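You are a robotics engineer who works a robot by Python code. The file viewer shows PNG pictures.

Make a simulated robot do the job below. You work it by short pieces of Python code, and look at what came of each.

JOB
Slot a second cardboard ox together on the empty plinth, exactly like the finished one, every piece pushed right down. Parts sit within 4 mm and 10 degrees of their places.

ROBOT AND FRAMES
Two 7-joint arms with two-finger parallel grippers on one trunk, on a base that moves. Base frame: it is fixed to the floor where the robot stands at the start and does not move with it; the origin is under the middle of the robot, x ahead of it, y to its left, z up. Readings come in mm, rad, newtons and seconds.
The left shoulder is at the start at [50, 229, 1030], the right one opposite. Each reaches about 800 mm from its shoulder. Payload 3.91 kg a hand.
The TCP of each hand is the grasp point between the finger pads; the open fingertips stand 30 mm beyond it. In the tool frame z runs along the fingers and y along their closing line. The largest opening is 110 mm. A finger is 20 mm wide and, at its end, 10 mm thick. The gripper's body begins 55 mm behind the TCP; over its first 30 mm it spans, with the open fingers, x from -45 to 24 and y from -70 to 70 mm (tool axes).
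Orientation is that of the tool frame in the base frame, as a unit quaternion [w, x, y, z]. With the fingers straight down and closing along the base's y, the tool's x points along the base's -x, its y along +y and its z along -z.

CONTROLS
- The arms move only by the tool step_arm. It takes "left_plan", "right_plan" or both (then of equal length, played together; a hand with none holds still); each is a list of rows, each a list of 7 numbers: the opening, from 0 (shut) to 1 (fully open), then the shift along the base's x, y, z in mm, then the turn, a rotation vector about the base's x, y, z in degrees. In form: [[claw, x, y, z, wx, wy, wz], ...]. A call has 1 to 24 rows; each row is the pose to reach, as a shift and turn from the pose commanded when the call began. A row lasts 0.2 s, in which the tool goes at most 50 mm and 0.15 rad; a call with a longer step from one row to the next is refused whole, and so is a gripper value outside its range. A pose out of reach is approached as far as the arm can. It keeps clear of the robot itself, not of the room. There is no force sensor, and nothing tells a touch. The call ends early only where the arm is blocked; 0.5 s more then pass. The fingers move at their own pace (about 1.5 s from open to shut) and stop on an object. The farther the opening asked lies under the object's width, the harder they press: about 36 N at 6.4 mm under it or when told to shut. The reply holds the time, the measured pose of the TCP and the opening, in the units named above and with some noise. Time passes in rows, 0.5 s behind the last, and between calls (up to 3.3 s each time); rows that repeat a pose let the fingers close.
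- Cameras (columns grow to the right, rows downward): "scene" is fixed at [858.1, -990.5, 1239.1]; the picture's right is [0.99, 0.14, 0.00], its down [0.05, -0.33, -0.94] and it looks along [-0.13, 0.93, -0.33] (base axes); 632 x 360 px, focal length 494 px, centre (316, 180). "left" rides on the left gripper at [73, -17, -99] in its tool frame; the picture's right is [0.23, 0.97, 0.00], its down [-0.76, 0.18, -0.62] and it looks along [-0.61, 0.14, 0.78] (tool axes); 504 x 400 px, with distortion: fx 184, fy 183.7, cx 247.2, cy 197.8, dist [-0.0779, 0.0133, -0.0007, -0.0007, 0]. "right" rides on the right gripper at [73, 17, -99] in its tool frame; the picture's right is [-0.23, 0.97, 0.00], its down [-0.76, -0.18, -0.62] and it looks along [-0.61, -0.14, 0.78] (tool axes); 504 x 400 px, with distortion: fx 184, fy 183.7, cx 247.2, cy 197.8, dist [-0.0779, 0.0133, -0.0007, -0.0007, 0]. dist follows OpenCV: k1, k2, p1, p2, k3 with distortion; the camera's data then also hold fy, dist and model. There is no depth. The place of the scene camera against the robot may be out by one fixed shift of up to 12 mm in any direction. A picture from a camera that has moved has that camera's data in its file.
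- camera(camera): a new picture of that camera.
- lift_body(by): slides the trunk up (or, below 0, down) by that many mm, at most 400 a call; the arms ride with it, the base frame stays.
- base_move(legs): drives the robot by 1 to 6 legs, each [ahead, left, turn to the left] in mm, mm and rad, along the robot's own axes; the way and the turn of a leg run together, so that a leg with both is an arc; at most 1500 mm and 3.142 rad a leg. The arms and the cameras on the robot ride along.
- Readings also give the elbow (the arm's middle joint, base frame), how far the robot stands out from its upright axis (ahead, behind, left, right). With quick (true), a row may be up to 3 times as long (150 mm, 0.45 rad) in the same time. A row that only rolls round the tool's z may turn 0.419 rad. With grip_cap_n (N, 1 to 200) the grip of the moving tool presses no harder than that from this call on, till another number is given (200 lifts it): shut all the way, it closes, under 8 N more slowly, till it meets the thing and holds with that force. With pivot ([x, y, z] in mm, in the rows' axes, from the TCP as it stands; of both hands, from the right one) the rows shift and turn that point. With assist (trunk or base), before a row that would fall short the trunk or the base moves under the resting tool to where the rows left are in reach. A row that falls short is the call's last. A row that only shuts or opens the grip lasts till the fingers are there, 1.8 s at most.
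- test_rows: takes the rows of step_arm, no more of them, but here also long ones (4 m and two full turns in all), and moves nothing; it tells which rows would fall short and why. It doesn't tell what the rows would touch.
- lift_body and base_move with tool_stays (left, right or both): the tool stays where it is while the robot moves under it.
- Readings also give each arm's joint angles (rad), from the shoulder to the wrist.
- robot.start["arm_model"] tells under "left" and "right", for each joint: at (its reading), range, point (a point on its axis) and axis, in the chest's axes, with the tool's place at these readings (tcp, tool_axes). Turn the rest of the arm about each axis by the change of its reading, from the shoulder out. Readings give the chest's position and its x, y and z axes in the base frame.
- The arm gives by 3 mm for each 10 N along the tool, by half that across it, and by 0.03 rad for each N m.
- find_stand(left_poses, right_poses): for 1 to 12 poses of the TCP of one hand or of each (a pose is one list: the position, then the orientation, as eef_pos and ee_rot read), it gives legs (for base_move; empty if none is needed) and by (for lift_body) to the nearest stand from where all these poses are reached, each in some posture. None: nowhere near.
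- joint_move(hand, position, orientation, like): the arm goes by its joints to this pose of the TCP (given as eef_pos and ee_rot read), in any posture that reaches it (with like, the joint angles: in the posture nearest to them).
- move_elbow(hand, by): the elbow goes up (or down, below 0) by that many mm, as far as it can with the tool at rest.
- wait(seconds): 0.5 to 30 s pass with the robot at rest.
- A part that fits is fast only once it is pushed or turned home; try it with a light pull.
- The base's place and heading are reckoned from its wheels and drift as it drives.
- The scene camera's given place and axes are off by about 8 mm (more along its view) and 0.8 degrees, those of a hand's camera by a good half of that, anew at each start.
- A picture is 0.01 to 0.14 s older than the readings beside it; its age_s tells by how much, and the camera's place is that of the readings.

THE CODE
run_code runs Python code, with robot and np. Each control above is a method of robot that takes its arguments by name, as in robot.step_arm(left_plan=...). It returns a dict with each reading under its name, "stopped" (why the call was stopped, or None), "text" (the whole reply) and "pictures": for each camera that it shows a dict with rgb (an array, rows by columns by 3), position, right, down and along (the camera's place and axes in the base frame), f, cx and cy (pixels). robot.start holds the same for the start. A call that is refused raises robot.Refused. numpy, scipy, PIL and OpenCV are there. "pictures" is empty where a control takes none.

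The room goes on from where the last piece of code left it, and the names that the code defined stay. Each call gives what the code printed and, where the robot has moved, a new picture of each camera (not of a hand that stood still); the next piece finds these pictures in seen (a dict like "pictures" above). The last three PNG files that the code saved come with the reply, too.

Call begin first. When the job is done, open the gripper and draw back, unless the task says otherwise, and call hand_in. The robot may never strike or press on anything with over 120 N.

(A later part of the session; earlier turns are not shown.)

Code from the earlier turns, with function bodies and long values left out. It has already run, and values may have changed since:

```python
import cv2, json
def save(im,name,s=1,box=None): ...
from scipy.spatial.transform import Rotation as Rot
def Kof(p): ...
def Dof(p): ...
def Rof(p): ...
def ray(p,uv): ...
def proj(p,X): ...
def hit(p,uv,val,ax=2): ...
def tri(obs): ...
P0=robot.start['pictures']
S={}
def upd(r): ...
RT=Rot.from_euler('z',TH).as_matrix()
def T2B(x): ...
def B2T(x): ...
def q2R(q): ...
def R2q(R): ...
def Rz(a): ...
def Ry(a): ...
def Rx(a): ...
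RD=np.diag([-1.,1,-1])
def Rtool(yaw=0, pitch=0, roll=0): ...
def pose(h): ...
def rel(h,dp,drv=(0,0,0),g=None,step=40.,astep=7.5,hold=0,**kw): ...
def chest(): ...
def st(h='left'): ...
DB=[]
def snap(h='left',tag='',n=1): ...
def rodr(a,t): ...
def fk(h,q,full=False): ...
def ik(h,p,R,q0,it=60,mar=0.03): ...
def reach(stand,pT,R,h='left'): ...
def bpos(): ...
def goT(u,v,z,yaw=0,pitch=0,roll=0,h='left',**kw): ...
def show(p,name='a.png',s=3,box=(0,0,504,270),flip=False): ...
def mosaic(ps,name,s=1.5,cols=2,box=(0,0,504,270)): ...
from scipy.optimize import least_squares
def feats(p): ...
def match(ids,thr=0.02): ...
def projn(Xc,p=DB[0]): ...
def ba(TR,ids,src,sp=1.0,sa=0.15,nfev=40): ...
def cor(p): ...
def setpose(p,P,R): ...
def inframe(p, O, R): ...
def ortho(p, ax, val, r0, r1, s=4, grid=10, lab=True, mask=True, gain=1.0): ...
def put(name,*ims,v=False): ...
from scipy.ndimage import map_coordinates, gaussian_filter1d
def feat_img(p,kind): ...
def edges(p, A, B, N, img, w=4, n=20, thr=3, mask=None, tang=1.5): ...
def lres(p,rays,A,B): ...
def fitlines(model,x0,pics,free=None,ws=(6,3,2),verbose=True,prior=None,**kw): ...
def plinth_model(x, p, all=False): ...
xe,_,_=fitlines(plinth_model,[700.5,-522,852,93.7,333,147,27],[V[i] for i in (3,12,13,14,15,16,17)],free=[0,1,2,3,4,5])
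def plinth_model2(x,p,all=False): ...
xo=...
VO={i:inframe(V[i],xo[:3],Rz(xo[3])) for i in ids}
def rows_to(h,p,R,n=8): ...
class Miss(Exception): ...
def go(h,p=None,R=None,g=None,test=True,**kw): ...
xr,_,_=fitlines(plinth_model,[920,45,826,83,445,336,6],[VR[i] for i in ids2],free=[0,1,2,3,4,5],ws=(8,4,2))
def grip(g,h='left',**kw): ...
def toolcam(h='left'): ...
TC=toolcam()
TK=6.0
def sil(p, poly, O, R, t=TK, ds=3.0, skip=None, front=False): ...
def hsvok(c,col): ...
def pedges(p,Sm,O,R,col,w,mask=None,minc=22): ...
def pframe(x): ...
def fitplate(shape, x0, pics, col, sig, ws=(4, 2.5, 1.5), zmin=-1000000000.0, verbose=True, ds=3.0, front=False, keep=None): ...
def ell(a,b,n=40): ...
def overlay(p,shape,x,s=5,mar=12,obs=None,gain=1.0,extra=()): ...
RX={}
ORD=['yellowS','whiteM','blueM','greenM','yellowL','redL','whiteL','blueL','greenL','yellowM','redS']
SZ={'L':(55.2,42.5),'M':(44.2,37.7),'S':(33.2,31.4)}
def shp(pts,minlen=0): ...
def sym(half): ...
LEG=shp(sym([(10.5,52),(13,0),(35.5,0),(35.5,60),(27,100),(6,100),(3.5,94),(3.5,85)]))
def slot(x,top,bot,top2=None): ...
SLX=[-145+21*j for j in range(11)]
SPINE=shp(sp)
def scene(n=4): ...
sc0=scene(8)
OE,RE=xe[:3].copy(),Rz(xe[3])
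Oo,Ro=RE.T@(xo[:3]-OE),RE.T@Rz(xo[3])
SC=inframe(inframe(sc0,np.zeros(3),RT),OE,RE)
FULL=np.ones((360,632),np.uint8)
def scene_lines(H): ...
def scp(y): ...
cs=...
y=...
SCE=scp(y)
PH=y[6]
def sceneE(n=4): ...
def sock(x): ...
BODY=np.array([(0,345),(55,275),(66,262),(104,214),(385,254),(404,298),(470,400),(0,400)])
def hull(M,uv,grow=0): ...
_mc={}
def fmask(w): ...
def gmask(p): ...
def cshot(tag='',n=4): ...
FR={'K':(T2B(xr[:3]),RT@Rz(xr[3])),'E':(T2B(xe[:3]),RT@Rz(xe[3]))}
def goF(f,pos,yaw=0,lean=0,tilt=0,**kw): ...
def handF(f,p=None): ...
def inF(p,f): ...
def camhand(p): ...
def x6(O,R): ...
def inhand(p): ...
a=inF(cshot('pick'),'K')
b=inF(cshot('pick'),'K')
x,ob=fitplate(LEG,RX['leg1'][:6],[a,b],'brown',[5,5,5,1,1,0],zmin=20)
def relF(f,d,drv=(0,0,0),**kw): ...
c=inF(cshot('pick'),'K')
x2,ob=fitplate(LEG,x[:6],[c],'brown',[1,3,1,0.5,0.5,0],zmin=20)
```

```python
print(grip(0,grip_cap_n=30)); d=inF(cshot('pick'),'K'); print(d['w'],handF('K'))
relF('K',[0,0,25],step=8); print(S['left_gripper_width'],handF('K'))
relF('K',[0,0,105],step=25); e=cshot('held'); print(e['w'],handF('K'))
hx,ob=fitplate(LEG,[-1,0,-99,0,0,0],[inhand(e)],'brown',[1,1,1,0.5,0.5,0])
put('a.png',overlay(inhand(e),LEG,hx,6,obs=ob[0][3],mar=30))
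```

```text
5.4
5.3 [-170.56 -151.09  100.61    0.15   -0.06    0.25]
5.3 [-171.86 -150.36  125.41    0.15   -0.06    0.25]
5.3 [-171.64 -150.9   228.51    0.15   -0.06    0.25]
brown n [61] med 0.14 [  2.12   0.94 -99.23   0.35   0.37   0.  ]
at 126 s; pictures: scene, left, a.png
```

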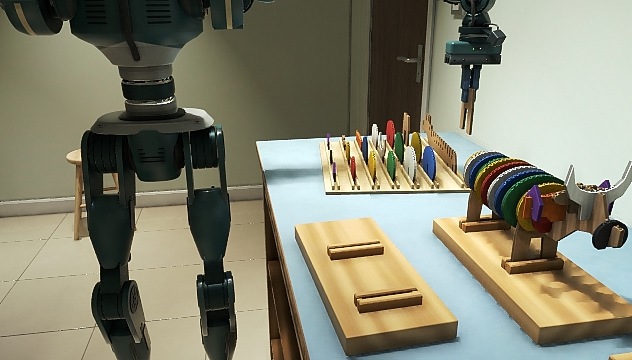

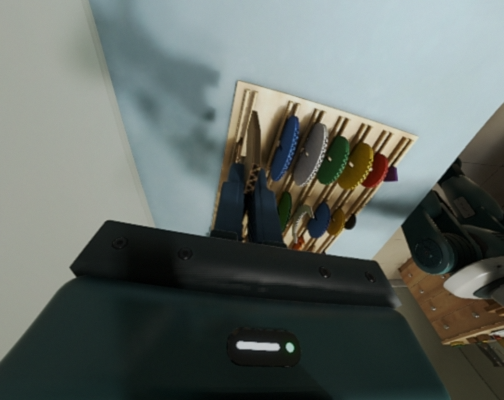

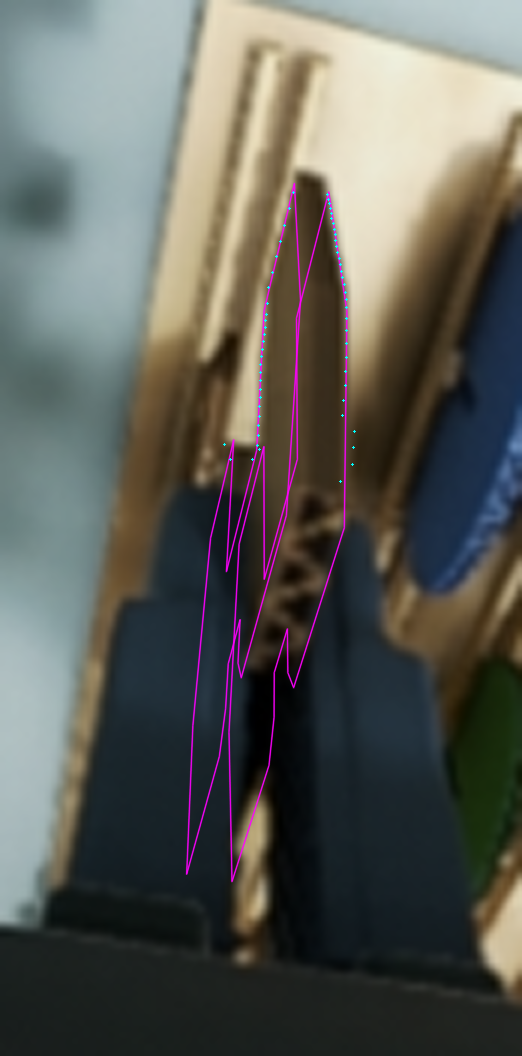

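```python
def sil(p,poly,O,R,t=TK,ds=3.0,skip=None,front=False):
    # rows: point3, tangent3, outward3, edge index
    c=(p['position']-O)@R; sg=np.sign(c[1]) if abs(c[1])>t/2 else 0; out=[]
    n=len(poly);D=np.roll(poly,-1,0)-poly;Ls=np.linalg.norm(D,axis=1);D=D/Ls[:,None];No=np.c_[D[:,1],-D[:,0]]
    side=np.sum(No*(c[[0,2]]-poly),1)>0
    for i in range(n):
        if skip is not None and skip[i]: continue
        a=poly[i];d=D[i];L=Ls[i];no=No[i]
        if sg: ys=[(-sg if (side[i] and not front) else sg)*t/2]
        else: ys=[-t/2,t/2] if side[i] else []
        m=max(1,int(round(L/ds)))
        for y in ys:
            o=(0,np.sign(y),0) if side[i] and not front else (no[0],0,no[1])
            for k in range(m):
                q=a+d*L*(k+.5)/m; out.append((q[0],y,q[1],d[0],0,d[1],*o,i))
        if side[i]!=side[i-1] and D[i-1,0]*d[1]-D[i-1,1]*d[0]>0 and not front:
            o=no+No[i-1];o/=np.linalg.norm(o)
            for y in(-1,-.33,.33,1): out.append((a[0],y,a[1],0,1,0,o[0],0,o[1],i))
    return np.array(out).reshape(-1,10)
def pedges(p,Sm,O,R,col,w,mask=None,minc=22):
    if not len(Sm): return np.zeros((0,12)),np.zeros((0,2))
    X=O+Sm[:,:3]@R.T; Tn=Sm[:,3:6]@R.T; No=Sm[:,6:9]@R.T
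    Xc=(X-p['position'])@Rof(p); ok=(Xc[:,2]>20)&(np.hypot(Xc[:,0],Xc[:,1])<2.0*Xc[:,2])
    uv=proj(p,X);t=proj(p,X+Tn*.5)-uv;t/=np.linalg.norm(t,axis=1)[:,None]+1e-12
    nn=np.c_[-t[:,1],t[:,0]];nn*=np.sign(np.sum(nn*(proj(p,X+No*.5)-uv),1))[:,None]
    ss=np.arange(-w-2,w+2.01,.25)
    P=uv[:,None,None]+ss[None,:,None,None]*nn[:,None,None]+np.linspace(-.7,.7,3)[None,None,:,None]*t[:,None,None]
    H,W=p['rgb'].shape[:2]
    ok&=(P[...,0].min((1,2))>1)&(P[...,1].min((1,2))>1)&(P[...,0].max((1,2))<W-2)&(P[...,1].max((1,2))<H-2)
    P=np.nan_to_num(np.clip(P,0,[W-1,H-1]))
    M=mask if mask is not None else (gmask(p) if ('dist' in p or 'mask' in p) else None)
    if M is not None: ok&=M[P[...,1].astype(int),P[...,0].astype(int)].min((1,2))>0
    im=p['rgb'].astype(np.float32)
    pr=np.stack([map_coordinates(im[...,k],[P[...,1],P[...,0]],order=1).mean(2) for k in range(3)],-1)
    g=gaussian_filter1d(pr,2.5,order=1,axis=1)*4; gm=np.linalg.norm(g,axis=2)
    ins=np.roll(pr,6,1); outs=np.roll(pr,-6,1)
    sc=gm*hsvok(ins,col)*np.where(hsvok(outs,col),0.0 if col not in('brown',None) else 0.6,1)
    sc[:,:8]=0;sc[:,-8:]=0
    j=np.clip(np.argmax(sc,1),1,len(ss)-2);a=np.arange(len(j))
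    for _ in range(3): j=np.clip(j+(gm[a,j+1]>gm[a,j])-1*(gm[a,j-1]>gm[a,j]),1,len(ss)-2)
    ok&=(sc.max(1)>0)&(gm[a,j]>=gm[a,j-1])&(gm[a,j]>=gm[a,j+1])&(j>7)&(j<len(ss)-8)&(np.linalg.norm(ins[a,j]-outs[a,j],axis=1)>minc)
    d=.5*(gm[a,j-1]-gm[a,j+1])/(gm[a,j-1]-2*gm[a,j]+gm[a,j+1]-1e-9)
    e=uv+(ss[j]+np.clip(d,-1,1)*.25)[:,None]*nn
    return np.c_[Sm,nn][ok],e[ok]
HELD=None
def platemask(M,p,shape,x,grow=2):
    O,R=pframe(x);poly=shape[0]
    X=np.vstack([O+np.c_[poly[:,0],0*poly[:,0]+y,poly[:,1]]@R.T for y in(-3,3)])
    X=X[((X-p['position'])@p['along'])>15]; Xc=(X-p['position'])@Rof(p); X=X[np.hypot(Xc[:,0],Xc[:,1])<2.2*Xc[:,2]]
    if len(X)>2: hull(M,proj(p,X),grow)
def heldmask(p):
    M=fmask(p['w']).copy()
    if HELD is not None: platemask(M,inhand(p),HELD['shape'],HELD['x'])
    q=dict(p);q['mask']=M;return q
DIM={'E':(340,150,25.8),'K':(440.7,350.8,6)}
def setframe(f,x):
    # x: correction (pos3,yaw) in the frame's own axes; carried over to the other frames
    O,R=FR[f];O2,R2=O+R@x[:3],R@Rz(x[3]);dR=R2@R.T
    for k in FR:
        o,r=FR[k];n=O2+dR@(o-O)
        if k!=f: n[2]=o[2]
        FR[k]=(n,dR@r)
FR['T']=(np.zeros(3),RT.copy())
def loc(f,pics,ws=(10,5,2.5),apply=True,prior=(15,15,1.5,1.5)):
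    ps=[inF(heldmask(p),f) for p in pics]
    x,ob,r=fitlines(plinth_model,[0,0,0,0,*DIM[f]],ps,free=[0,1,2,3],ws=ws,verbose=False,prior=list(prior)+[1,1,1])
    print('loc',f,x[:4],'n',[(k//2,len(e)) for ip,k,e in ob],'med %.2f'%np.median(np.abs(r)))
    if apply: setframe(f,x)
    return x
def bpos():
    x,y,h=S['robot x, y, heading'];O,R=FR['T']; t=R.T@(np.array([x,y,0])-O); return np.array([t[0],t[1],np.degrees(h-np.arctan2(R[1,0],R[0,0]))])
def stand(v,u=296):
    b=bpos();d=Rz(b[2]).T@np.array([u-b[0],v-b[1],0])
    r=upd(robot.base_move(legs=[[float(d[0]),float(d[1]),float(np.radians(-90-b[2]))]])); print('stand',bpos())
def goT(u,v,z,yaw=0,pitch=0,roll=0,h='left',**kw):
    O,R=FR['T']; return go(h,O+R@np.array([u,v,z],float),R@Rz(yaw)@Ry(-pitch)@Rx(roll)@RD,**kw)
print(B2T(hit(P0['scene'],[(78,238),(134,231)],0)))
hx,ob=fitplate(LEG,[-1,0,-99,0,0,0],[inhand(e)],'brown',[.7,1,.5,0.5,0.5,0])
HELD=dict(shape=LEG,x=hx[:6],col='brown')
goT(800,-230,1120,4); stand(-150)
goF('E',[-113.5,0,150],-90); a=cshot('place'); loc('E',[a]); st()
```

```text
[[-386.63 1522.33    0.  ]
 [ -89.87 1565.79    0.  ]]
brown n [64] med 0.13 [  2.38   1.04 -98.96   0.4    0.38   0.  ]
go miss left [-4.5   0.29  0.1 ] 0.4
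stand [ 295.85 -149.18  -89.5 ]
loc E [-1.78  2.61 -0.43  0.25] n [(0, 18), (1, 18), (3, 29)] med 0.05
left T [ 707.43 -633.19  997.1 ] rpy [ 3.84  0.02 -0.11] w 5.3 q [-0.983, 2.379, 0.307, 1.48, -0.93, 0.876, -1.311] elb [ 741.94 -395.61 1368.5 ]
at 133 s; pictures: scene, right, left
```

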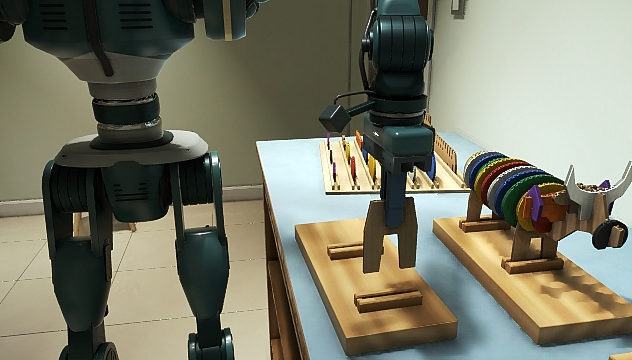

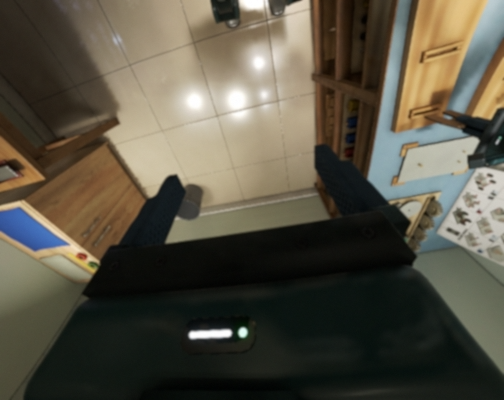

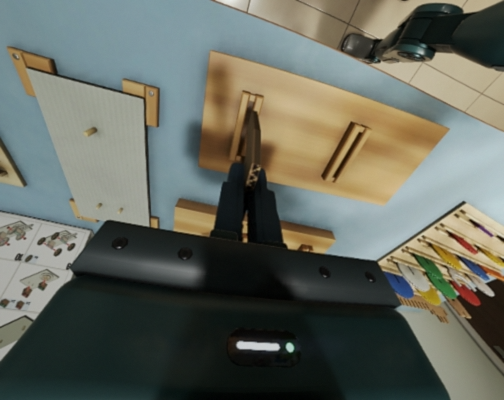

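```python
def plinth_model(x,p,all=False):
    O=x[:3];R=Rz(x[3]);L,W,H=x[4:7];out=[]
    c=(p['position']-O)@R
    for ax,sg,half,oh in ((0,1,L/2,W/2),(0,-1,L/2,W/2),(1,1,W/2,L/2),(1,-1,W/2,L/2)):
        for top in (True,False):
            A=np.zeros(3);B=np.zeros(3);N=np.zeros(3);A[ax]=B[ax]=sg*half;A[1-ax]=-oh+4;B[1-ax]=oh-4;N[ax]=-sg
            if not top: A[2]=B[2]=-H
            vis=(sg*c[ax]<half) if top else (half<=sg*c[ax]<half+25)
            out.append((O+R@A,O+R@B,R@N,'wood',int(oh/4)) if (vis or all) else None)
    return out
def compose(O,R,x):
    o,r=pframe(x); return x6(O+R@o,R@r)
def scmask(s,w):
    M=np.ones((360,632),np.uint8)*255
    for xx,t,z0,z1 in((10,11,-30,0),(11,16.5,-7,60)):
        hull(M,proj(s,[(a*xx,b*(w/2+t),z) for a in(-1,1) for b in(-1,1) for z in(z0,z1)]),1)
    hull(M,proj(s,[(a,b,z) for a in(-30,48) for b in(-72,72) for z in(55,130)]),1)
    return M
def measure(sig=(2,.4,2,.3,.3,1),name='a.png',zmin=-1e9,ws=(4,2.5,1.5),sc=6,draw=True,extra=(),upd_held=True,lws=(4,2.5)):
    a=cshot('place'); loc('E',[a],ws=lws,prior=(5,5,1,.5)); aE=inF(a,'E'); HO,HR=camhand(aE)
    s=inframe(sceneE(),HO,HR); s['mask']=scmask(s,a['w']); h=inhand(a)
    x0=np.array(HELD['x']);x0[[1,3,4]]=0
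    hx,ob=fitplate(HELD['shape'],x0,[h,s],HELD['col'],sig,ws=ws,zmin=zmin-HO[2])
    if upd_held: HELD['x']=hx[:6]
    px=compose(HO,HR,hx); print('hand',x6(HO,HR),'read',handF('E'),'\npiece',px)
    if draw:
        ex=[(X-HO)@HR for X in extra]
        put(name,overlay(h,HELD['shape'],hx,sc,obs=ob[0][3],mar=25,extra=ex,gain=1.3),overlay(s,HELD['shape'],hx,sc,obs=ob[1][3],mar=25,extra=ex,gain=1.2))
    return px,x6(HO,HR)
HELD['x']=np.array([-1,0,-99,0,0,0.])
goF('E',[-113.5,0,122],-90)
px,hp=measure(extra=sock(-113.5))
```

```text
loc E [ 0.14  0.34  1.78 -0.04] n [(0, 18), (1, 18), (2, 42), (3, 29)] med 0.07
brown n [55, 125] med 0.27 [ -1.64  -2.45 -99.71  -1.41  -0.75   0.15]
hand [-111.32   -0.45  122.93  -90.17   -0.09    0.  ] read [-111.31    0.27  123.18  -90.07   -0.11    0.02] 
piece [-113.92    1.21   23.22  -91.58   -0.85    0.15]
at 134 s; pictures: scene, left, a.png
```

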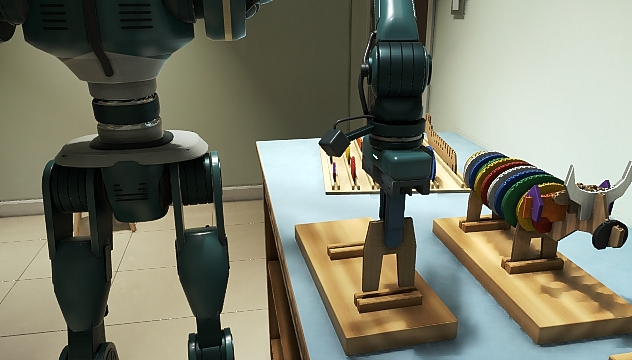

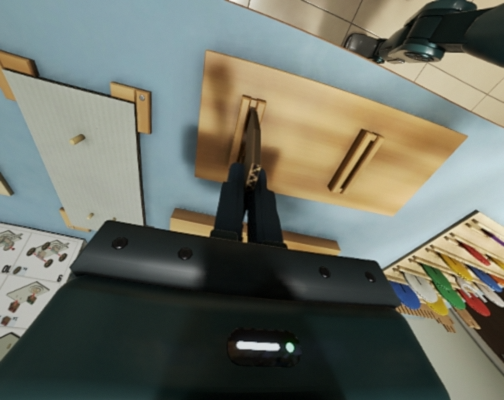

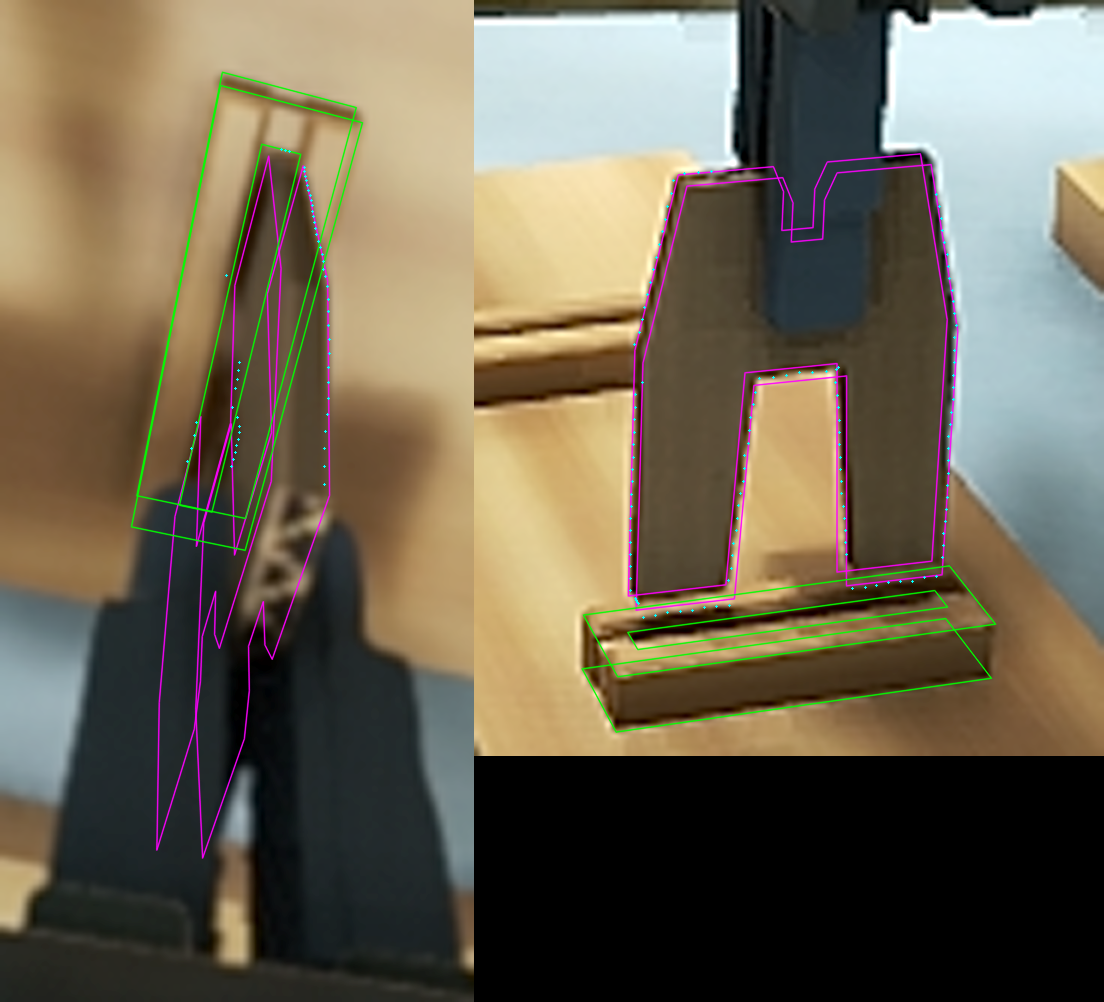

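```python
a=cor(DB[-1]); aE=inF(a,'E'); HO,HR=camhand(aE); s=inframe(sceneE(8),HO,HR); h=inhand(a); s['mask']=scmask(s,5.3)
put('a.png',ortho(s,1,-3,(-50,50),(-115,15),7,grid=5))
hx,ob=fitplate(LEG,[-1,0,-100,0,0,0,1,1],[s],'brown',[3,0,3,0,0,1,.03,.03])
hy,ob2=fitplate(LEG,hx,[h],'brown',[0,1,0,.5,.5,0,0,0])
put('b.png',overlay(h,LEG,hx,7,obs=ob2[0][3],mar=15,gain=1.5),overlay(s,LEG,hx,7,obs=ob[0][3],mar=15))
```

```text
brown n [120] med 0.16 [  -0.46    0.   -102.38    0.      0.     -0.34    1.      1.06]
brown n [58] med 0.18 [  -0.46   -0.97 -102.38   -0.18   -0.09   -0.34]
at 134 s; pictures: a.png, b.png
```

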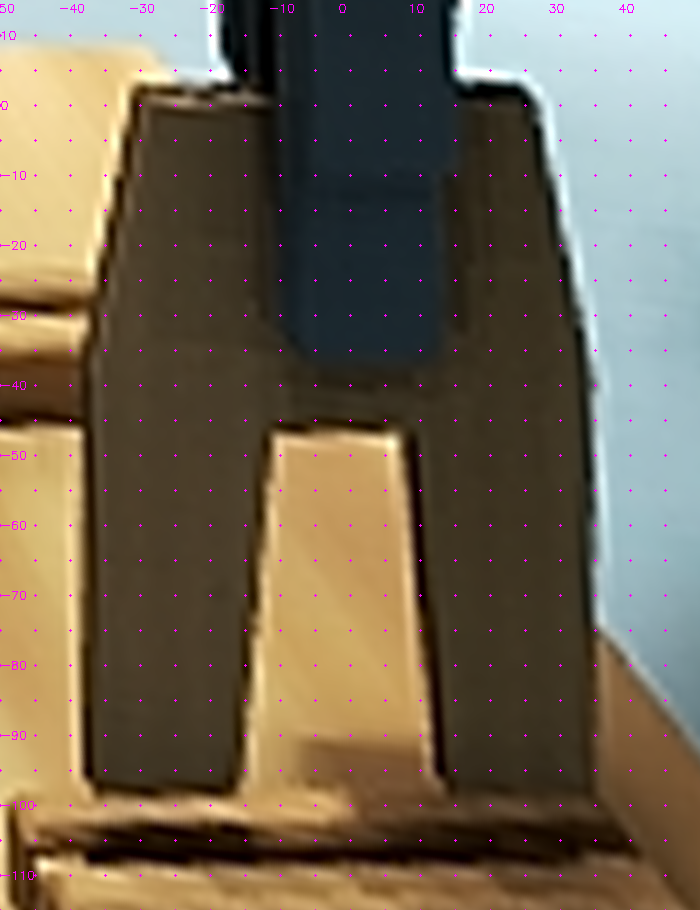

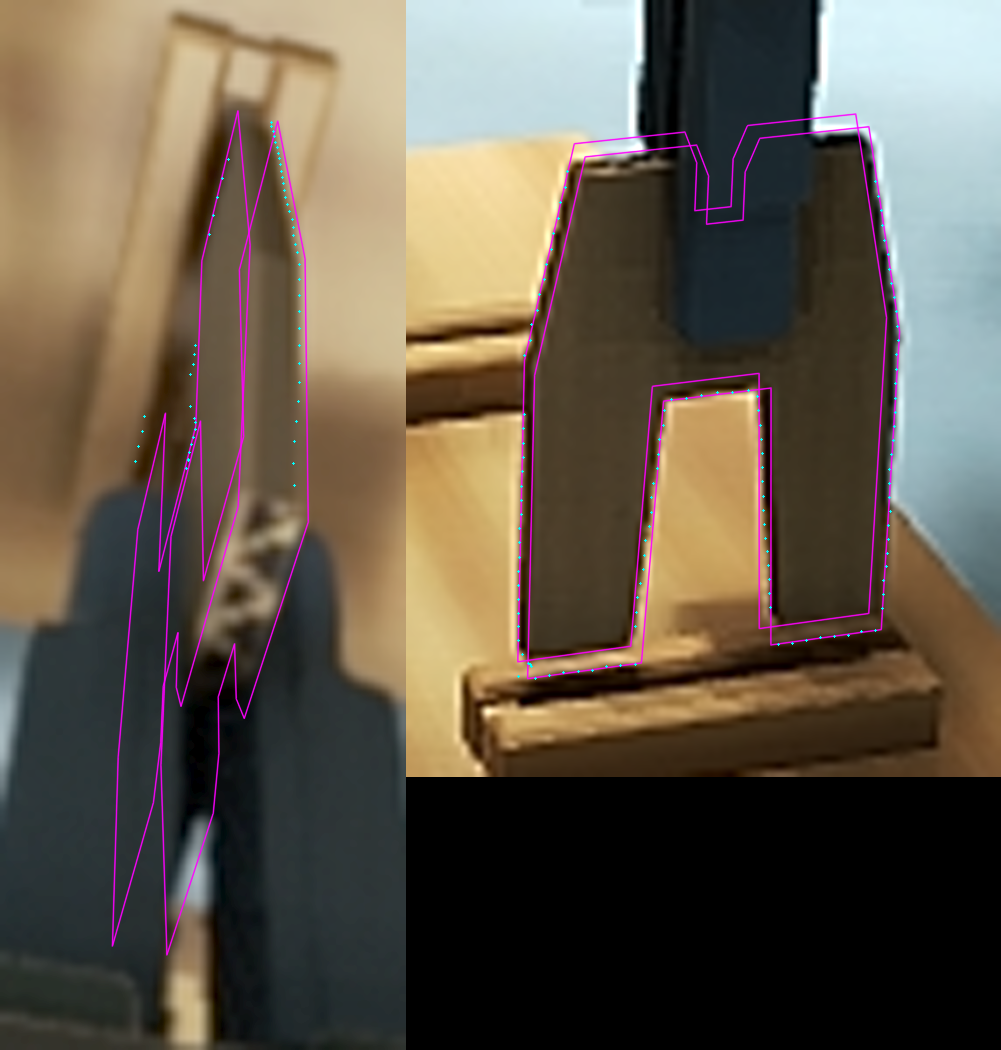

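```python
LEG=shp(sym([(10,52),(14,0),(35.5,0),(35.5,60),(27,99),(6,99),(3.5,93),(3.5,84.5)]))
HELD=dict(shape=LEG,x=np.array([-.5,0,-98.6,0,0,-.2]),col='brown')
relF('E',[-2.2,0,-7.5])
px,hp=measure(sig=(1,0,.3,0,0,.3),ws=(2,1.5),extra=sock(-113.5),upd_held=False)
```

```text
loc E [ 0.61 -0.39 -0.43  0.01] n [(0, 18), (1, 18), (2, 42), (3, 29)] med 0.05
brown n [59, 120] med 0.36 [ -0.6    0.   -99.23   0.     0.     0.06]
hand [-114.04    0.15  115.41  -90.17   -0.11    0.03] read [-113.47   -0.53  115.61  -90.08   -0.11    0.02] 
piece [-114.24    0.8    16.18  -90.17   -0.11    0.09]
at 135 s; pictures: scene, left, a.png
```

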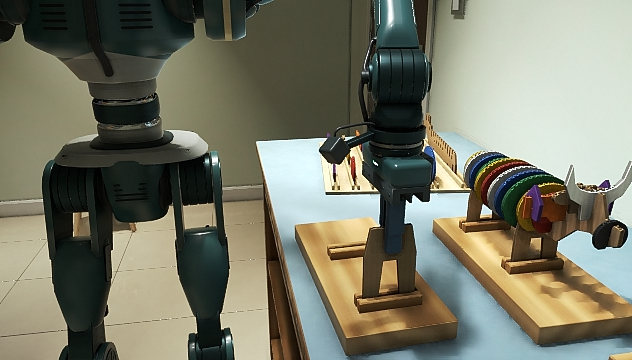

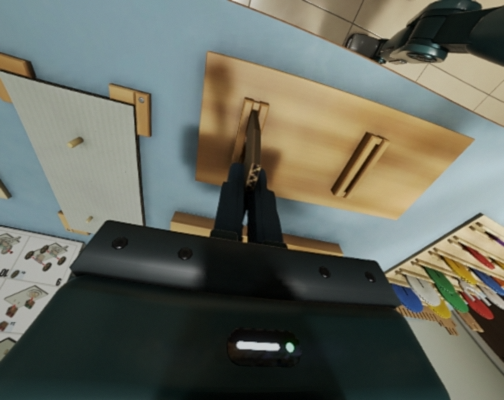

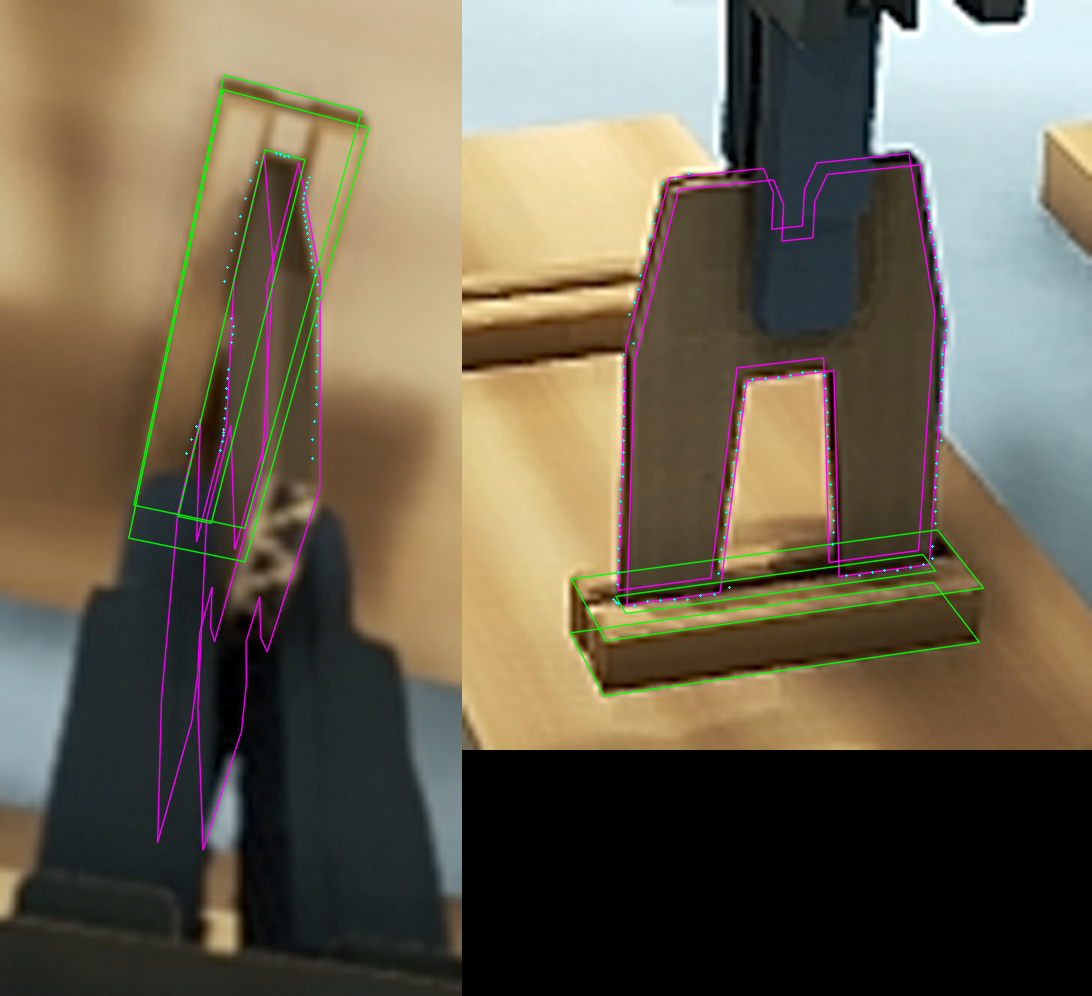

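```python
def loc(f,pics,ws=(10,5,2.5),apply=True,prior=(15,15,1.5,1.5),verbose=True):
    ps=[inF(heldmask(p),f) for p in pics]
    x,ob,r=fitlines(plinth_model,[0,0,0,0,*DIM[f]],ps,free=[0,1,2,3],ws=ws,verbose=False,prior=list(prior)+[1,1,1])
    if verbose: print('loc',f,x[:4],'n',[(k//2,len(e)) for ip,k,e in ob],'med %.2f'%np.median(np.abs(r)))
    if apply: setframe(f,x)
    return x
def where(n=2):
    a=cshot('w',n); x=loc('E',[a],ws=(4,2.5),prior=(5,5,3,.5),apply=False,verbose=False)
    q=inframe(inF(a,'E'),x[:3],Rz(x[3])); return x6(*camhand(q)),x
relF('E',[0.9,-0.5,0]); h0,_=where(); print(h0); z=h0[2]
for d in (3,3,3,3):
    relF('E',[0,0,-d]); z-=d; h,c=where(); print('cmd %.1f'%z,'seen',h,'read',handF('E')[:3],'shift',c[:4],S['left_gripper_width'])
    if h[2]-z>2.5: break
px,hp=measure(sig=(1,0,2,0,0,.3),ws=(2,1.5),extra=sock(-113.5),upd_held=False,zmin=16)
```

```text
[-113.08   -0.06  115.48  -90.16   -0.11    0.03]
cmd 112.5 seen [-113.13   -0.06  112.26  -90.14   -0.13    0.  ] read [-113.98    0.1   113.31] shift [-0.58  0.35  0.08 -0.02] 5.3
cmd 109.5 seen [-113.42   -0.01  108.59  -90.17   -0.1    -0.01] read [-113.35    0.6   109.21] shift [-0.23  0.63 -0.29 -0.02] 5.3
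cmd 106.5 seen [-113.46   -0.69  105.95  -90.15   -0.09    0.21] read [-113.77   -0.73  105.31] shift [-0.09 -0.06 -0.14  0.  ] 5.3
cmd 103.5 seen [-113.41   -0.5   103.91  -90.15   -0.12    0.12] read [-113.43   -0.97  103.81] shift [-0.54 -0.54  0.5  -0.02] 5.3
loc E [-0.55 -0.52  0.5  -0.02] n [(0, 18), (1, 18), (2, 42), (3, 29)] med 0.05
brown n [36, 82] med 0.31 [ -0.37   0.   -98.91   0.     0.    -0.17]
hand [-113.39   -0.5   103.91  -90.15   -0.12    0.13] read [-112.88   -0.49  103.31  -90.17   -0.09    0.13] 
piece [-113.6     0.09    5.01  -90.15   -0.12   -0.04]
at 140 s; pictures: scene, left, a.png
```

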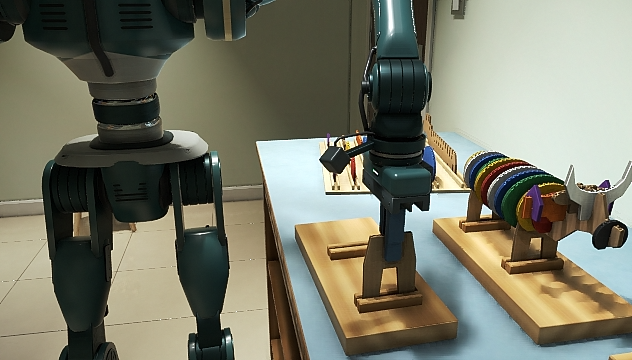

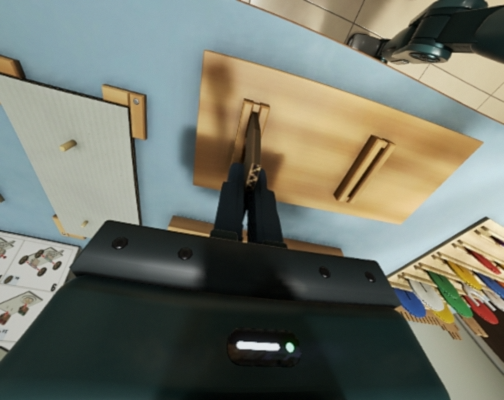

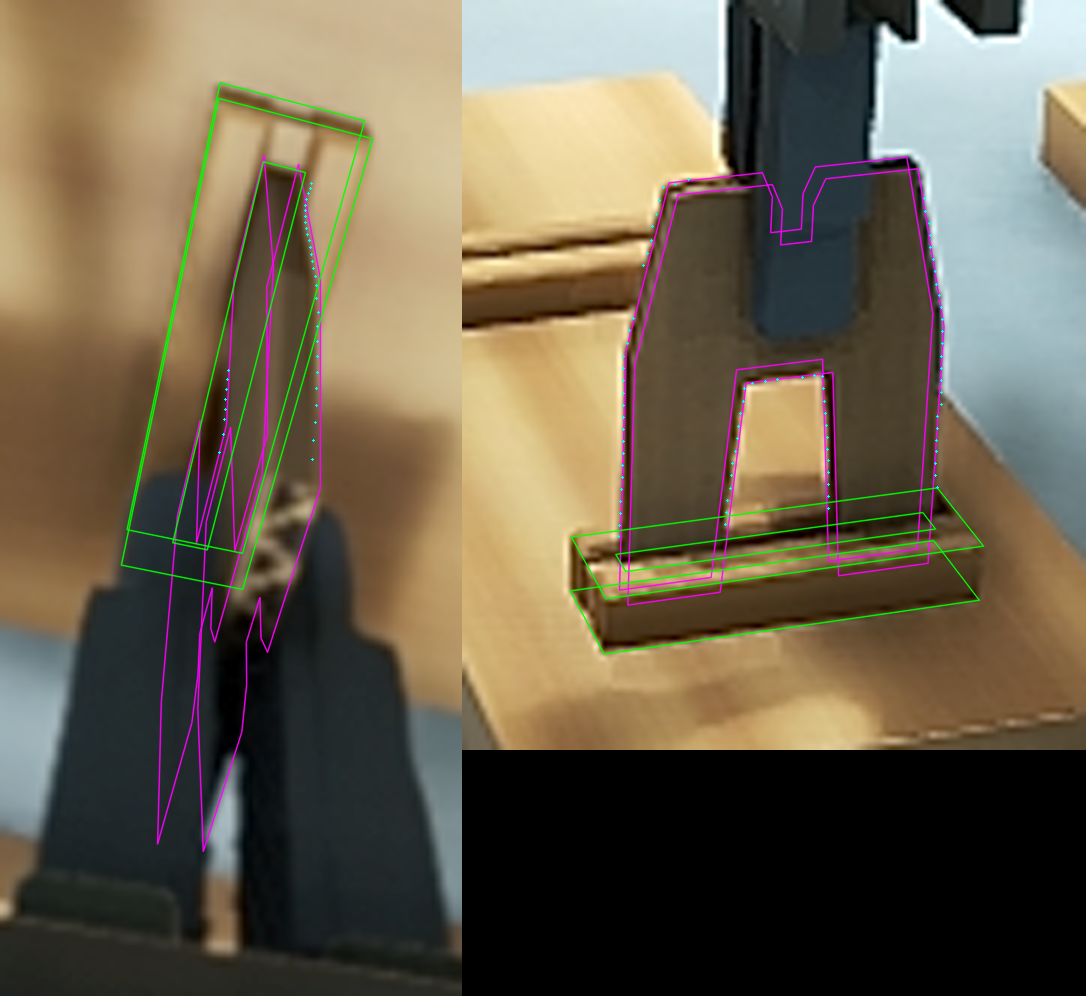

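```python
for d in (2.5,2.5,2,2,2):
    relF('E',[0,0,-d]); z-=d; h,c=where(); print('cmd %.1f'%z,'seen',h,'read',handF('E')[:3],'shift',c[:4],S['left_gripper_width'])
    if h[2]-z>4: break
px,hp=measure(sig=(1,0,2,0,0,.3),ws=(2,1.5),extra=sock(-113.5),upd_held=False,zmin=16,draw=False)
```

```text
cmd 101.0 seen [-113.33   -0.29  100.68  -90.17   -0.11    0.04] read [-113.23   -0.57  100.51] shift [ 0.63  0.36 -0.43  0.01] 5.3
cmd 98.5 seen [-113.33   -0.36   99.94  -90.21   -0.1     0.1 ] read [-113.35    0.23   98.61] shift [ 0.33  0.33 -1.19 -0.03] 5.3
cmd 96.5 seen [-113.44   -0.3    99.86  -90.23   -0.1     0.13] read [-113.38    0.13   98.51] shift [ 0.39  0.25 -1.2  -0.02] 5.3
cmd 94.5 seen [-113.51   -0.3    99.87  -90.17   -0.09    0.18] read [-113.57    0.21   98.51] shift [-0.48  0.07 -1.55 -0.01] 5.3
loc E [-0.47  0.04 -1.55 -0.02] n [(0, 18), (1, 18), (2, 42), (3, 29)] med 0.06
brown n [33, 79] med 0.28 [ -0.39   0.   -98.86   0.     0.    -0.05]
hand [-113.56   -0.26   99.86  -90.15   -0.09    0.19] read [-113.1     0.12  100.05  -90.15   -0.2     0.15] 
piece [-113.72    0.46    1.    -90.15   -0.09    0.13]
at 145 s; pictures: scene, left
```

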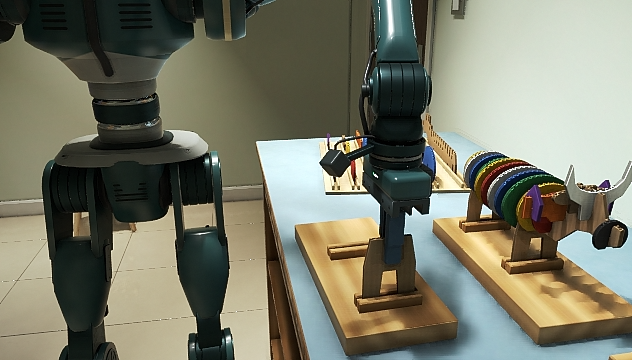

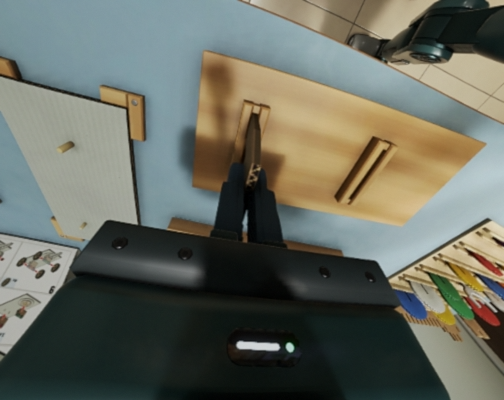

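```python
so=inframe(sceneE(),Oo,Ro)
for xx in (33.5,-113.5):
    r_,ob=fitplate(LEG,[xx,0,1,90,0,0],[so]+[VO[i] for i in (7,8,9,10,11,12)],'brown',[1,1,2,0,0,0],ws=(2,1.5),zmin=17,keep=lambda p,Sm:Sm[:,2]<56)
for d in (4,1.5,1.5,1):
    relF('E',[0,0,d]); z+=d; h,c=where(); print('cmd %.1f'%z,'seen',h,'read',handF('E')[:3],S['left_gripper_width'])
```

```text
brown n 301 med 0.43 [33.64  0.78  0.95 90.    0.    0.  ]
brown n 298 med 0.30 [-113.1     1.21    1.86   90.      0.      0.  ]
cmd 98.5 seen [-113.23   -0.59   99.94  -90.16   -0.2     0.19] read [-112.76   -0.12  100.05] 5.3
cmd 100.0 seen [-113.14   -0.58  101.04  -90.16   -0.17    0.17] read [-112.28    0.01  101.35] 5.3
cmd 101.5 seen [-113.32   -0.32  101.94  -90.16   -0.1     0.04] read [-113.14    0.03  103.15] 5.3
cmd 102.5 seen [-113.49   -0.78  103.02  -90.15   -0.08    0.26] read [-112.35   -0.71  102.95] 5.3
at 149 s; pictures: scene, left
```

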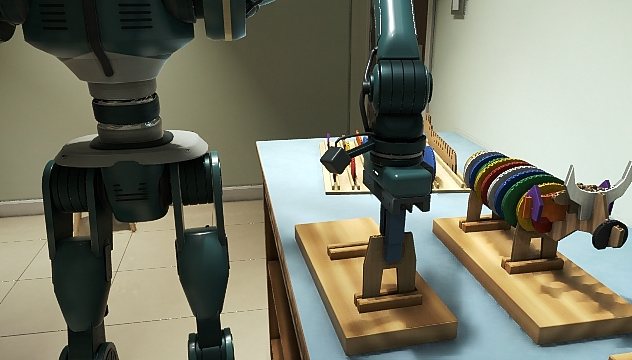

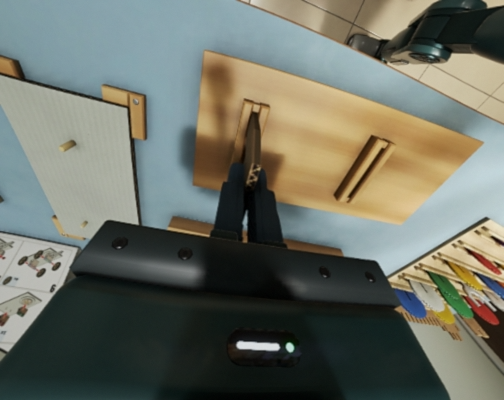

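```python
relF('E',[0,0,-5]); print(where()[0])
print(grip(16/110)); relF('E',[0,0,50],step=15); HELD=None
def checkE(shape,x0,col,sig=(1,1,3,.5,.5,.5),zmin=-1e9,name='a.png',hand=True,sc=6,ws=(3,2,1.5),keep=None):
    ps=[sceneE()]
    if hand:
        a=cshot('chk'); loc('E',[a],ws=(4,2.5),prior=(5,5,2,.5),verbose=False); ps.append(inF(a,'E'))
    x,ob=fitplate(shape,x0,ps,col,sig,ws=ws,zmin=zmin,keep=keep)
    if name: put(name,*[overlay(p,shape,x,sc,obs=o[3],mar=20,gain=1.2) for p,o in zip(ps,ob)])
    return x
x=checkE(LEG,[-113.3,0,1,-90,0,0],'brown',zmin=17)
```

```text
[-113.47   -0.66   99.7   -90.18   -0.08    0.22]
15.5
brown n [104, 68] med 0.23 [-114.61    0.52    1.44  -90.52   -0.31    0.14]
at 152 s; pictures: scene, left, a.png
```

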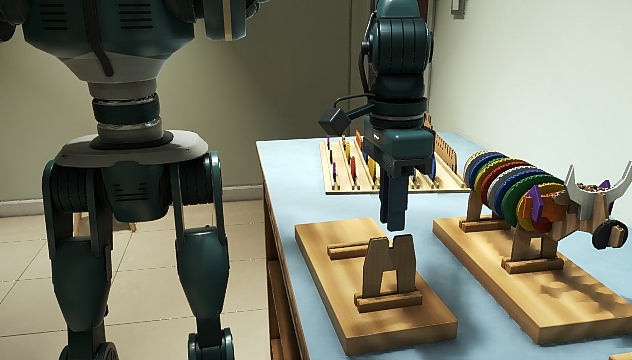

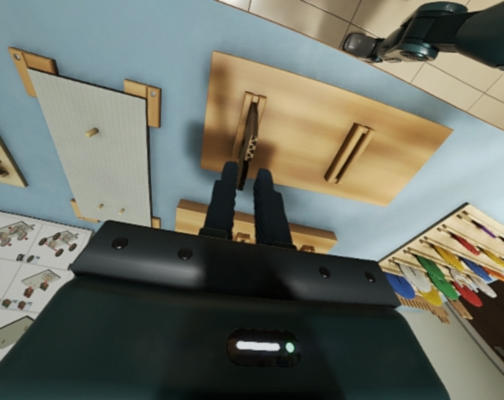

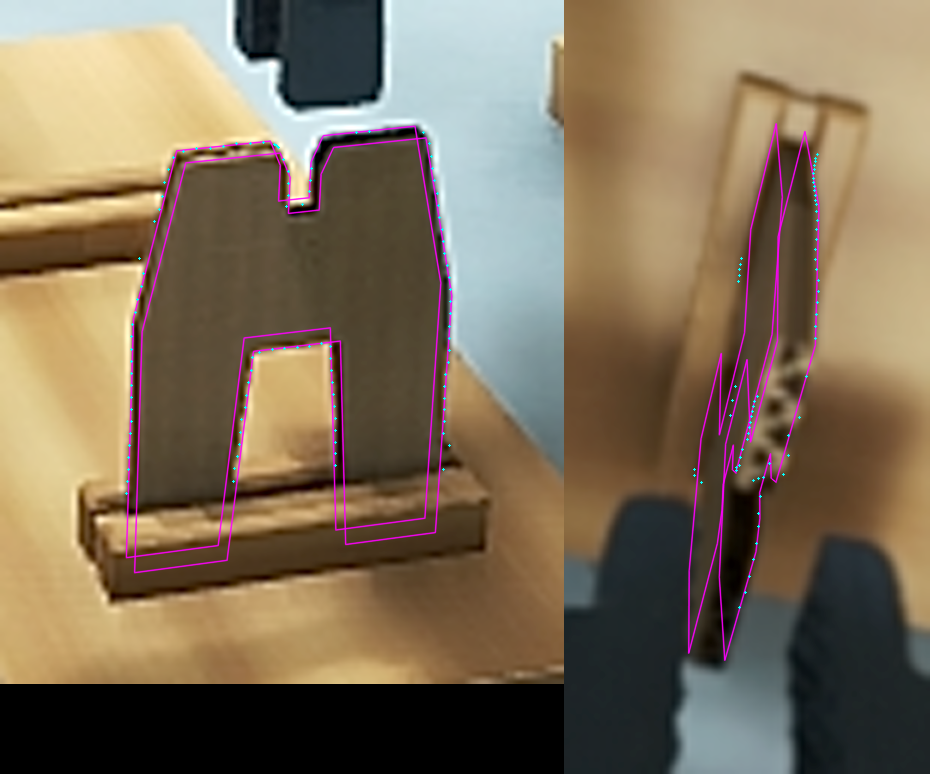

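```python
def K2T(x):
    O,R=FR['K'];Ot,Rt=FR['T'];return Rt.T@(O+R@np.array(x,float)-Ot)
def handT(): return handF('T')
def look_piece(shape,x0,col,top,side=1,zmin=14,sig=(4,4,3,.5,.5,0),xoff=0,name='a.png',dy=100,hover=45):
    # top: height of the piece's top in K
    goF('K',[x0[0]+20,x0[1]+side*dy,max(top+110,165)],0); a0=cshot('pick'); loc('K',[a0])
    goF('K',[x0[0]+xoff,x0[1],top+hover],0); b0=cshot('pick')
    a,b=inF(a0,'K'),inF(b0,'K')
    x,ob=fitplate(shape,x0,[a,b],col,sig,zmin=zmin)
    put(name,overlay(a,shape,x,5,obs=ob[0][3]),overlay(b,shape,x,5,obs=ob[1][3],mar=25))
    hp=x6(*camhand(b)); print('hand',hp)
    return x,hp
relF('E',[0,0,130]); grip(30/110)
t=K2T([143,-80,0]); print(t)
stand(t[1]+50+210); hT=handT(); print(hT)
goT(880,t[1]-20,1100,50); st()
x,hp=look_piece(LEG,[143.4,-80.5,1.5,0,0,0],'brown',100.5); st()
```

```text
[1013.5   175.91  825.79]
STOPPED: stopped in leg 1: the robot was blocked (the scanner: something stands in the base's way); the commanded pose is now the measured one
stand [299.13 282.25 -89.94]
[ 706.33 -207.81 1124.4     3.23   -0.18   -0.32]
left T [ 876.74  156.67 1098.5 ] rpy [50.39  0.13  0.22] w 29.5 q [0.618, 2.478, -1.299, 2.007, -1.0, 0.967, -1.244] elb [ 732.73  361.58 1452.3 ]
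loc K [-0.71  2.83 -9.23  0.07] n [(0, 43), (2, 29), (3, 7)] med 0.08
brown n [85, 69] med 0.41 [137.79 -85.35  11.02   6.61  -3.48   0.  ]
hand [144.53 -78.99 143.86  -0.27  -0.18   0.1 ]
left T [1005.29  176.34  961.3 ] rpy [82.07  0.1  -0.24] w 29.5 q [0.656, 2.002, -1.637, 1.381, -0.873, 0.817, -1.065] elb [ 814.01  300.98 1345.5 ]
at 167 s; pictures: scene, right, left, a.png
```

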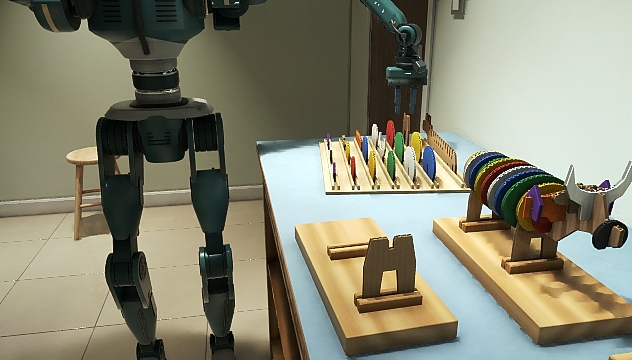

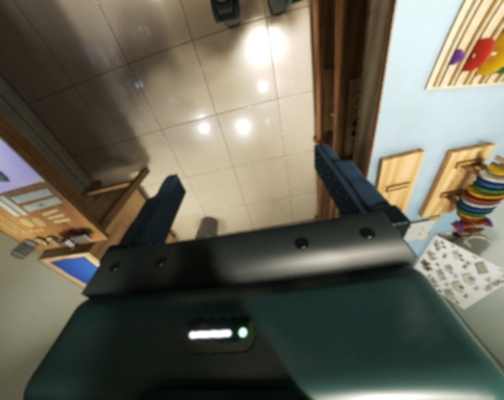

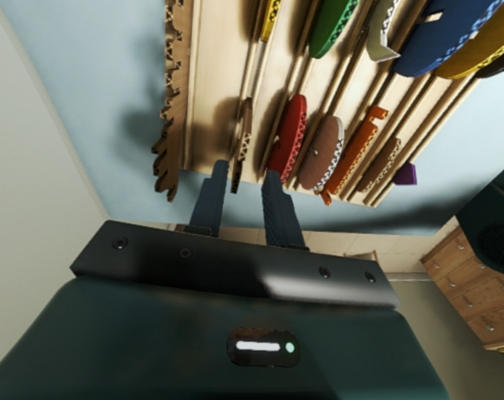

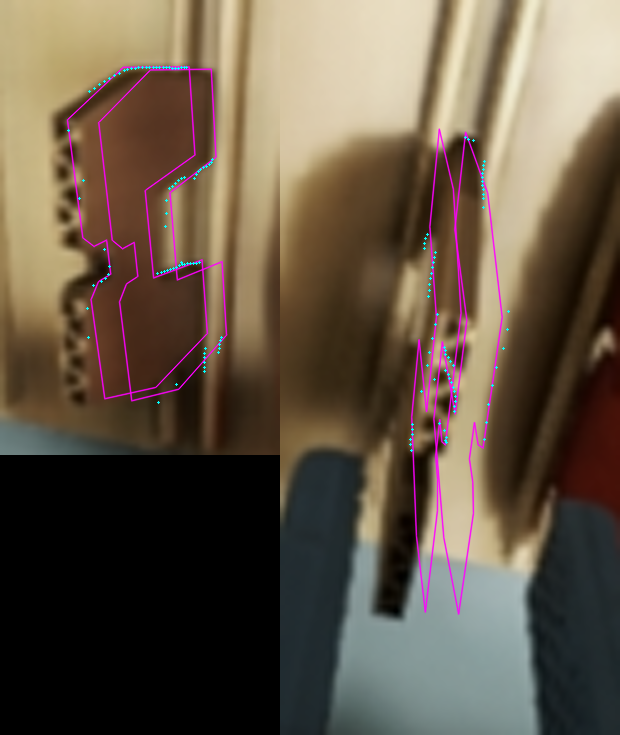

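```python
def rob(e,c): return np.sign(e)*c*np.sqrt(np.log1p((e/c)**2))
def fitlines(model,x0,pics,free=None,ws=(6,3,2),verbose=True,prior=None,**kw):
    x=np.array(x0,float); free=list(range(len(x))) if free is None else free
    for w in ws:
        obs=[]
        for ip,p in enumerate(pics):
            ims={}
            for k,L in enumerate(model(x,p)):
                if L is None: continue
                A,B,N,kind=L[:4]
                if kind not in ims: ims[kind]=feat_img(p,kind)
                e=edges(p,A,B,N,ims[kind],w,n=L[4] if len(L)>4 else 20,**kw)
                if len(e): obs.append((ip,k,np.atleast_2d(ray(p,e))))
        def res(y,pri=True):
            z=x.copy();z[free]=y;Ms=[model(z,p,True) for p in pics]
            r=np.concatenate([lres(pics[ip],r,Ms[ip][k][0],Ms[ip][k][1]) for ip,k,r in obs])
            if not pri: return r
            r=rob(r,0.3*max(1,w/3))
            return r if prior is None else np.r_[r,(y-np.array(x0,float)[free])/np.array(prior)[free]*0.5]
        x[free]=least_squares(res,x[free]+1e-3,x_scale=1.0).x
    r=res(x[free],False)
    if verbose: print('n',len(r),'med',np.round(np.median(np.abs(r)),2),'x',x)
    return x,obs,r
def fitplate(shape,x0,pics,col,sig,ws=(4,2.5,1.5),zmin=-1e9,verbose=True,ds=3.0,front=False,keep=None,xs=None):
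    poly,skip=shape; x0=np.array(list(x0)+[1,1][:8-len(x0)],float);sig=np.array(list(sig)+[0,0][:8-len(sig)],float)
    x=x0.copy();fr=np.nonzero(sig)[0]
    if xs is not None: x[:len(xs)]=xs
    for w in ws:
        O,R=pframe(x);obs=[];sc=np.array([x[6],1,x[7]])
        for p in pics:
            Sm=sil(p,poly*x[6:8],O,R,t=TK,ds=ds,skip=skip,front=front); Sm=Sm[(O+Sm[:,:3]@R.T)[:,2]>zmin]
            if keep is not None: Sm=Sm[keep(p,Sm)]
            s,e=pedges(p,Sm,O,R,col,w); obs.append((p,s[:,:3]/sc,s[:,-2:],e))
        def res(y,pri=True):
            z=x.copy();z[fr]=y;O,R=pframe(z)
            r=np.concatenate([np.sum((proj(p,O+(L*[z[6],1,z[7]])@R.T)-e)*n,1) for p,L,n,e in obs if len(e)])
            return np.r_[rob(r,0.2*w+0.1),(y-x0[fr])/sig[fr]*0.8] if pri else r
        x[fr]=least_squares(res,x[fr]+1e-3*sig[fr],x_scale=sig[fr]).x
    r=res(x[fr],False)
    if verbose: print(col,'n',[len(o[3]) for o in obs] if len(obs)<7 else len(r),'med %.2f'%np.median(np.abs(r)),x if sig[6] else x[:6])
    return x,obs
def rack_model(x,p,all=False):
    out=plinth_model(x,p,all)
    if not all: out[6]=out[7]=None
    return out
def loc(f,pics,ws=(10,5,2.5),apply=True,prior=(15,15,1.5,1.5),verbose=True):
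    ps=[inF(heldmask(p),f) for p in pics]
    x,ob,r=fitlines(plinth_model if f=='E' else rack_model,[0,0,0,0,*DIM[f]],ps,free=[0,1,2,3] if f=='E' else [0,1,3],ws=ws,verbose=False,prior=list(prior)+[1,1,1])
    if verbose: print('loc',f,x[:4],'n',[(k//2,len(e)) for ip,k,e in ob],'med %.2f'%np.median(np.abs(r)))
    if abs(x[2])>3.5 or np.abs(x[:2]).max()>25 or abs(x[3])>2.5: raise Miss('implausible localisation')
    if apply: setframe(f,x)
    return x
def stand(v,u=286):
    b=bpos();d=Rz(b[2]).T@np.array([u-b[0],v-b[1],0])
    r=upd(robot.base_move(legs=[[float(d[0]),float(d[1]),float(np.radians(-90-b[2]))]])); print('stand',bpos())
FR['K'][0][2]=825.8
a0,b0=cor(DB[-2]),cor(DB[-1]); loc('K',[a0,b0])
a,b=inF(a0,'K'),inF(b0,'K')
x,ob=fitplate(LEG,[143.4,-80.5,1.5,0,0,0],[a,b],'brown',(4,4,2,.5,.5,0),zmin=14)
put('a.png',overlay(a,LEG,x,5,obs=ob[0][3]),overlay(b,LEG,x,5,obs=ob[1][3],mar=25)); print(x6(*camhand(b)))
```

```text
loc K [-3.87 -5.11  0.    0.  ] n [(0, 43), (2, 28), (0, 23), (2, 14)] med 0.09
brown n [86, 81] med 0.28 [141.73 -80.04  -0.51   0.42   0.42   0.  ]
[148.39 -73.89 134.62  -0.28  -0.18   0.1 ]
at 167 s; pictures: a.png
```

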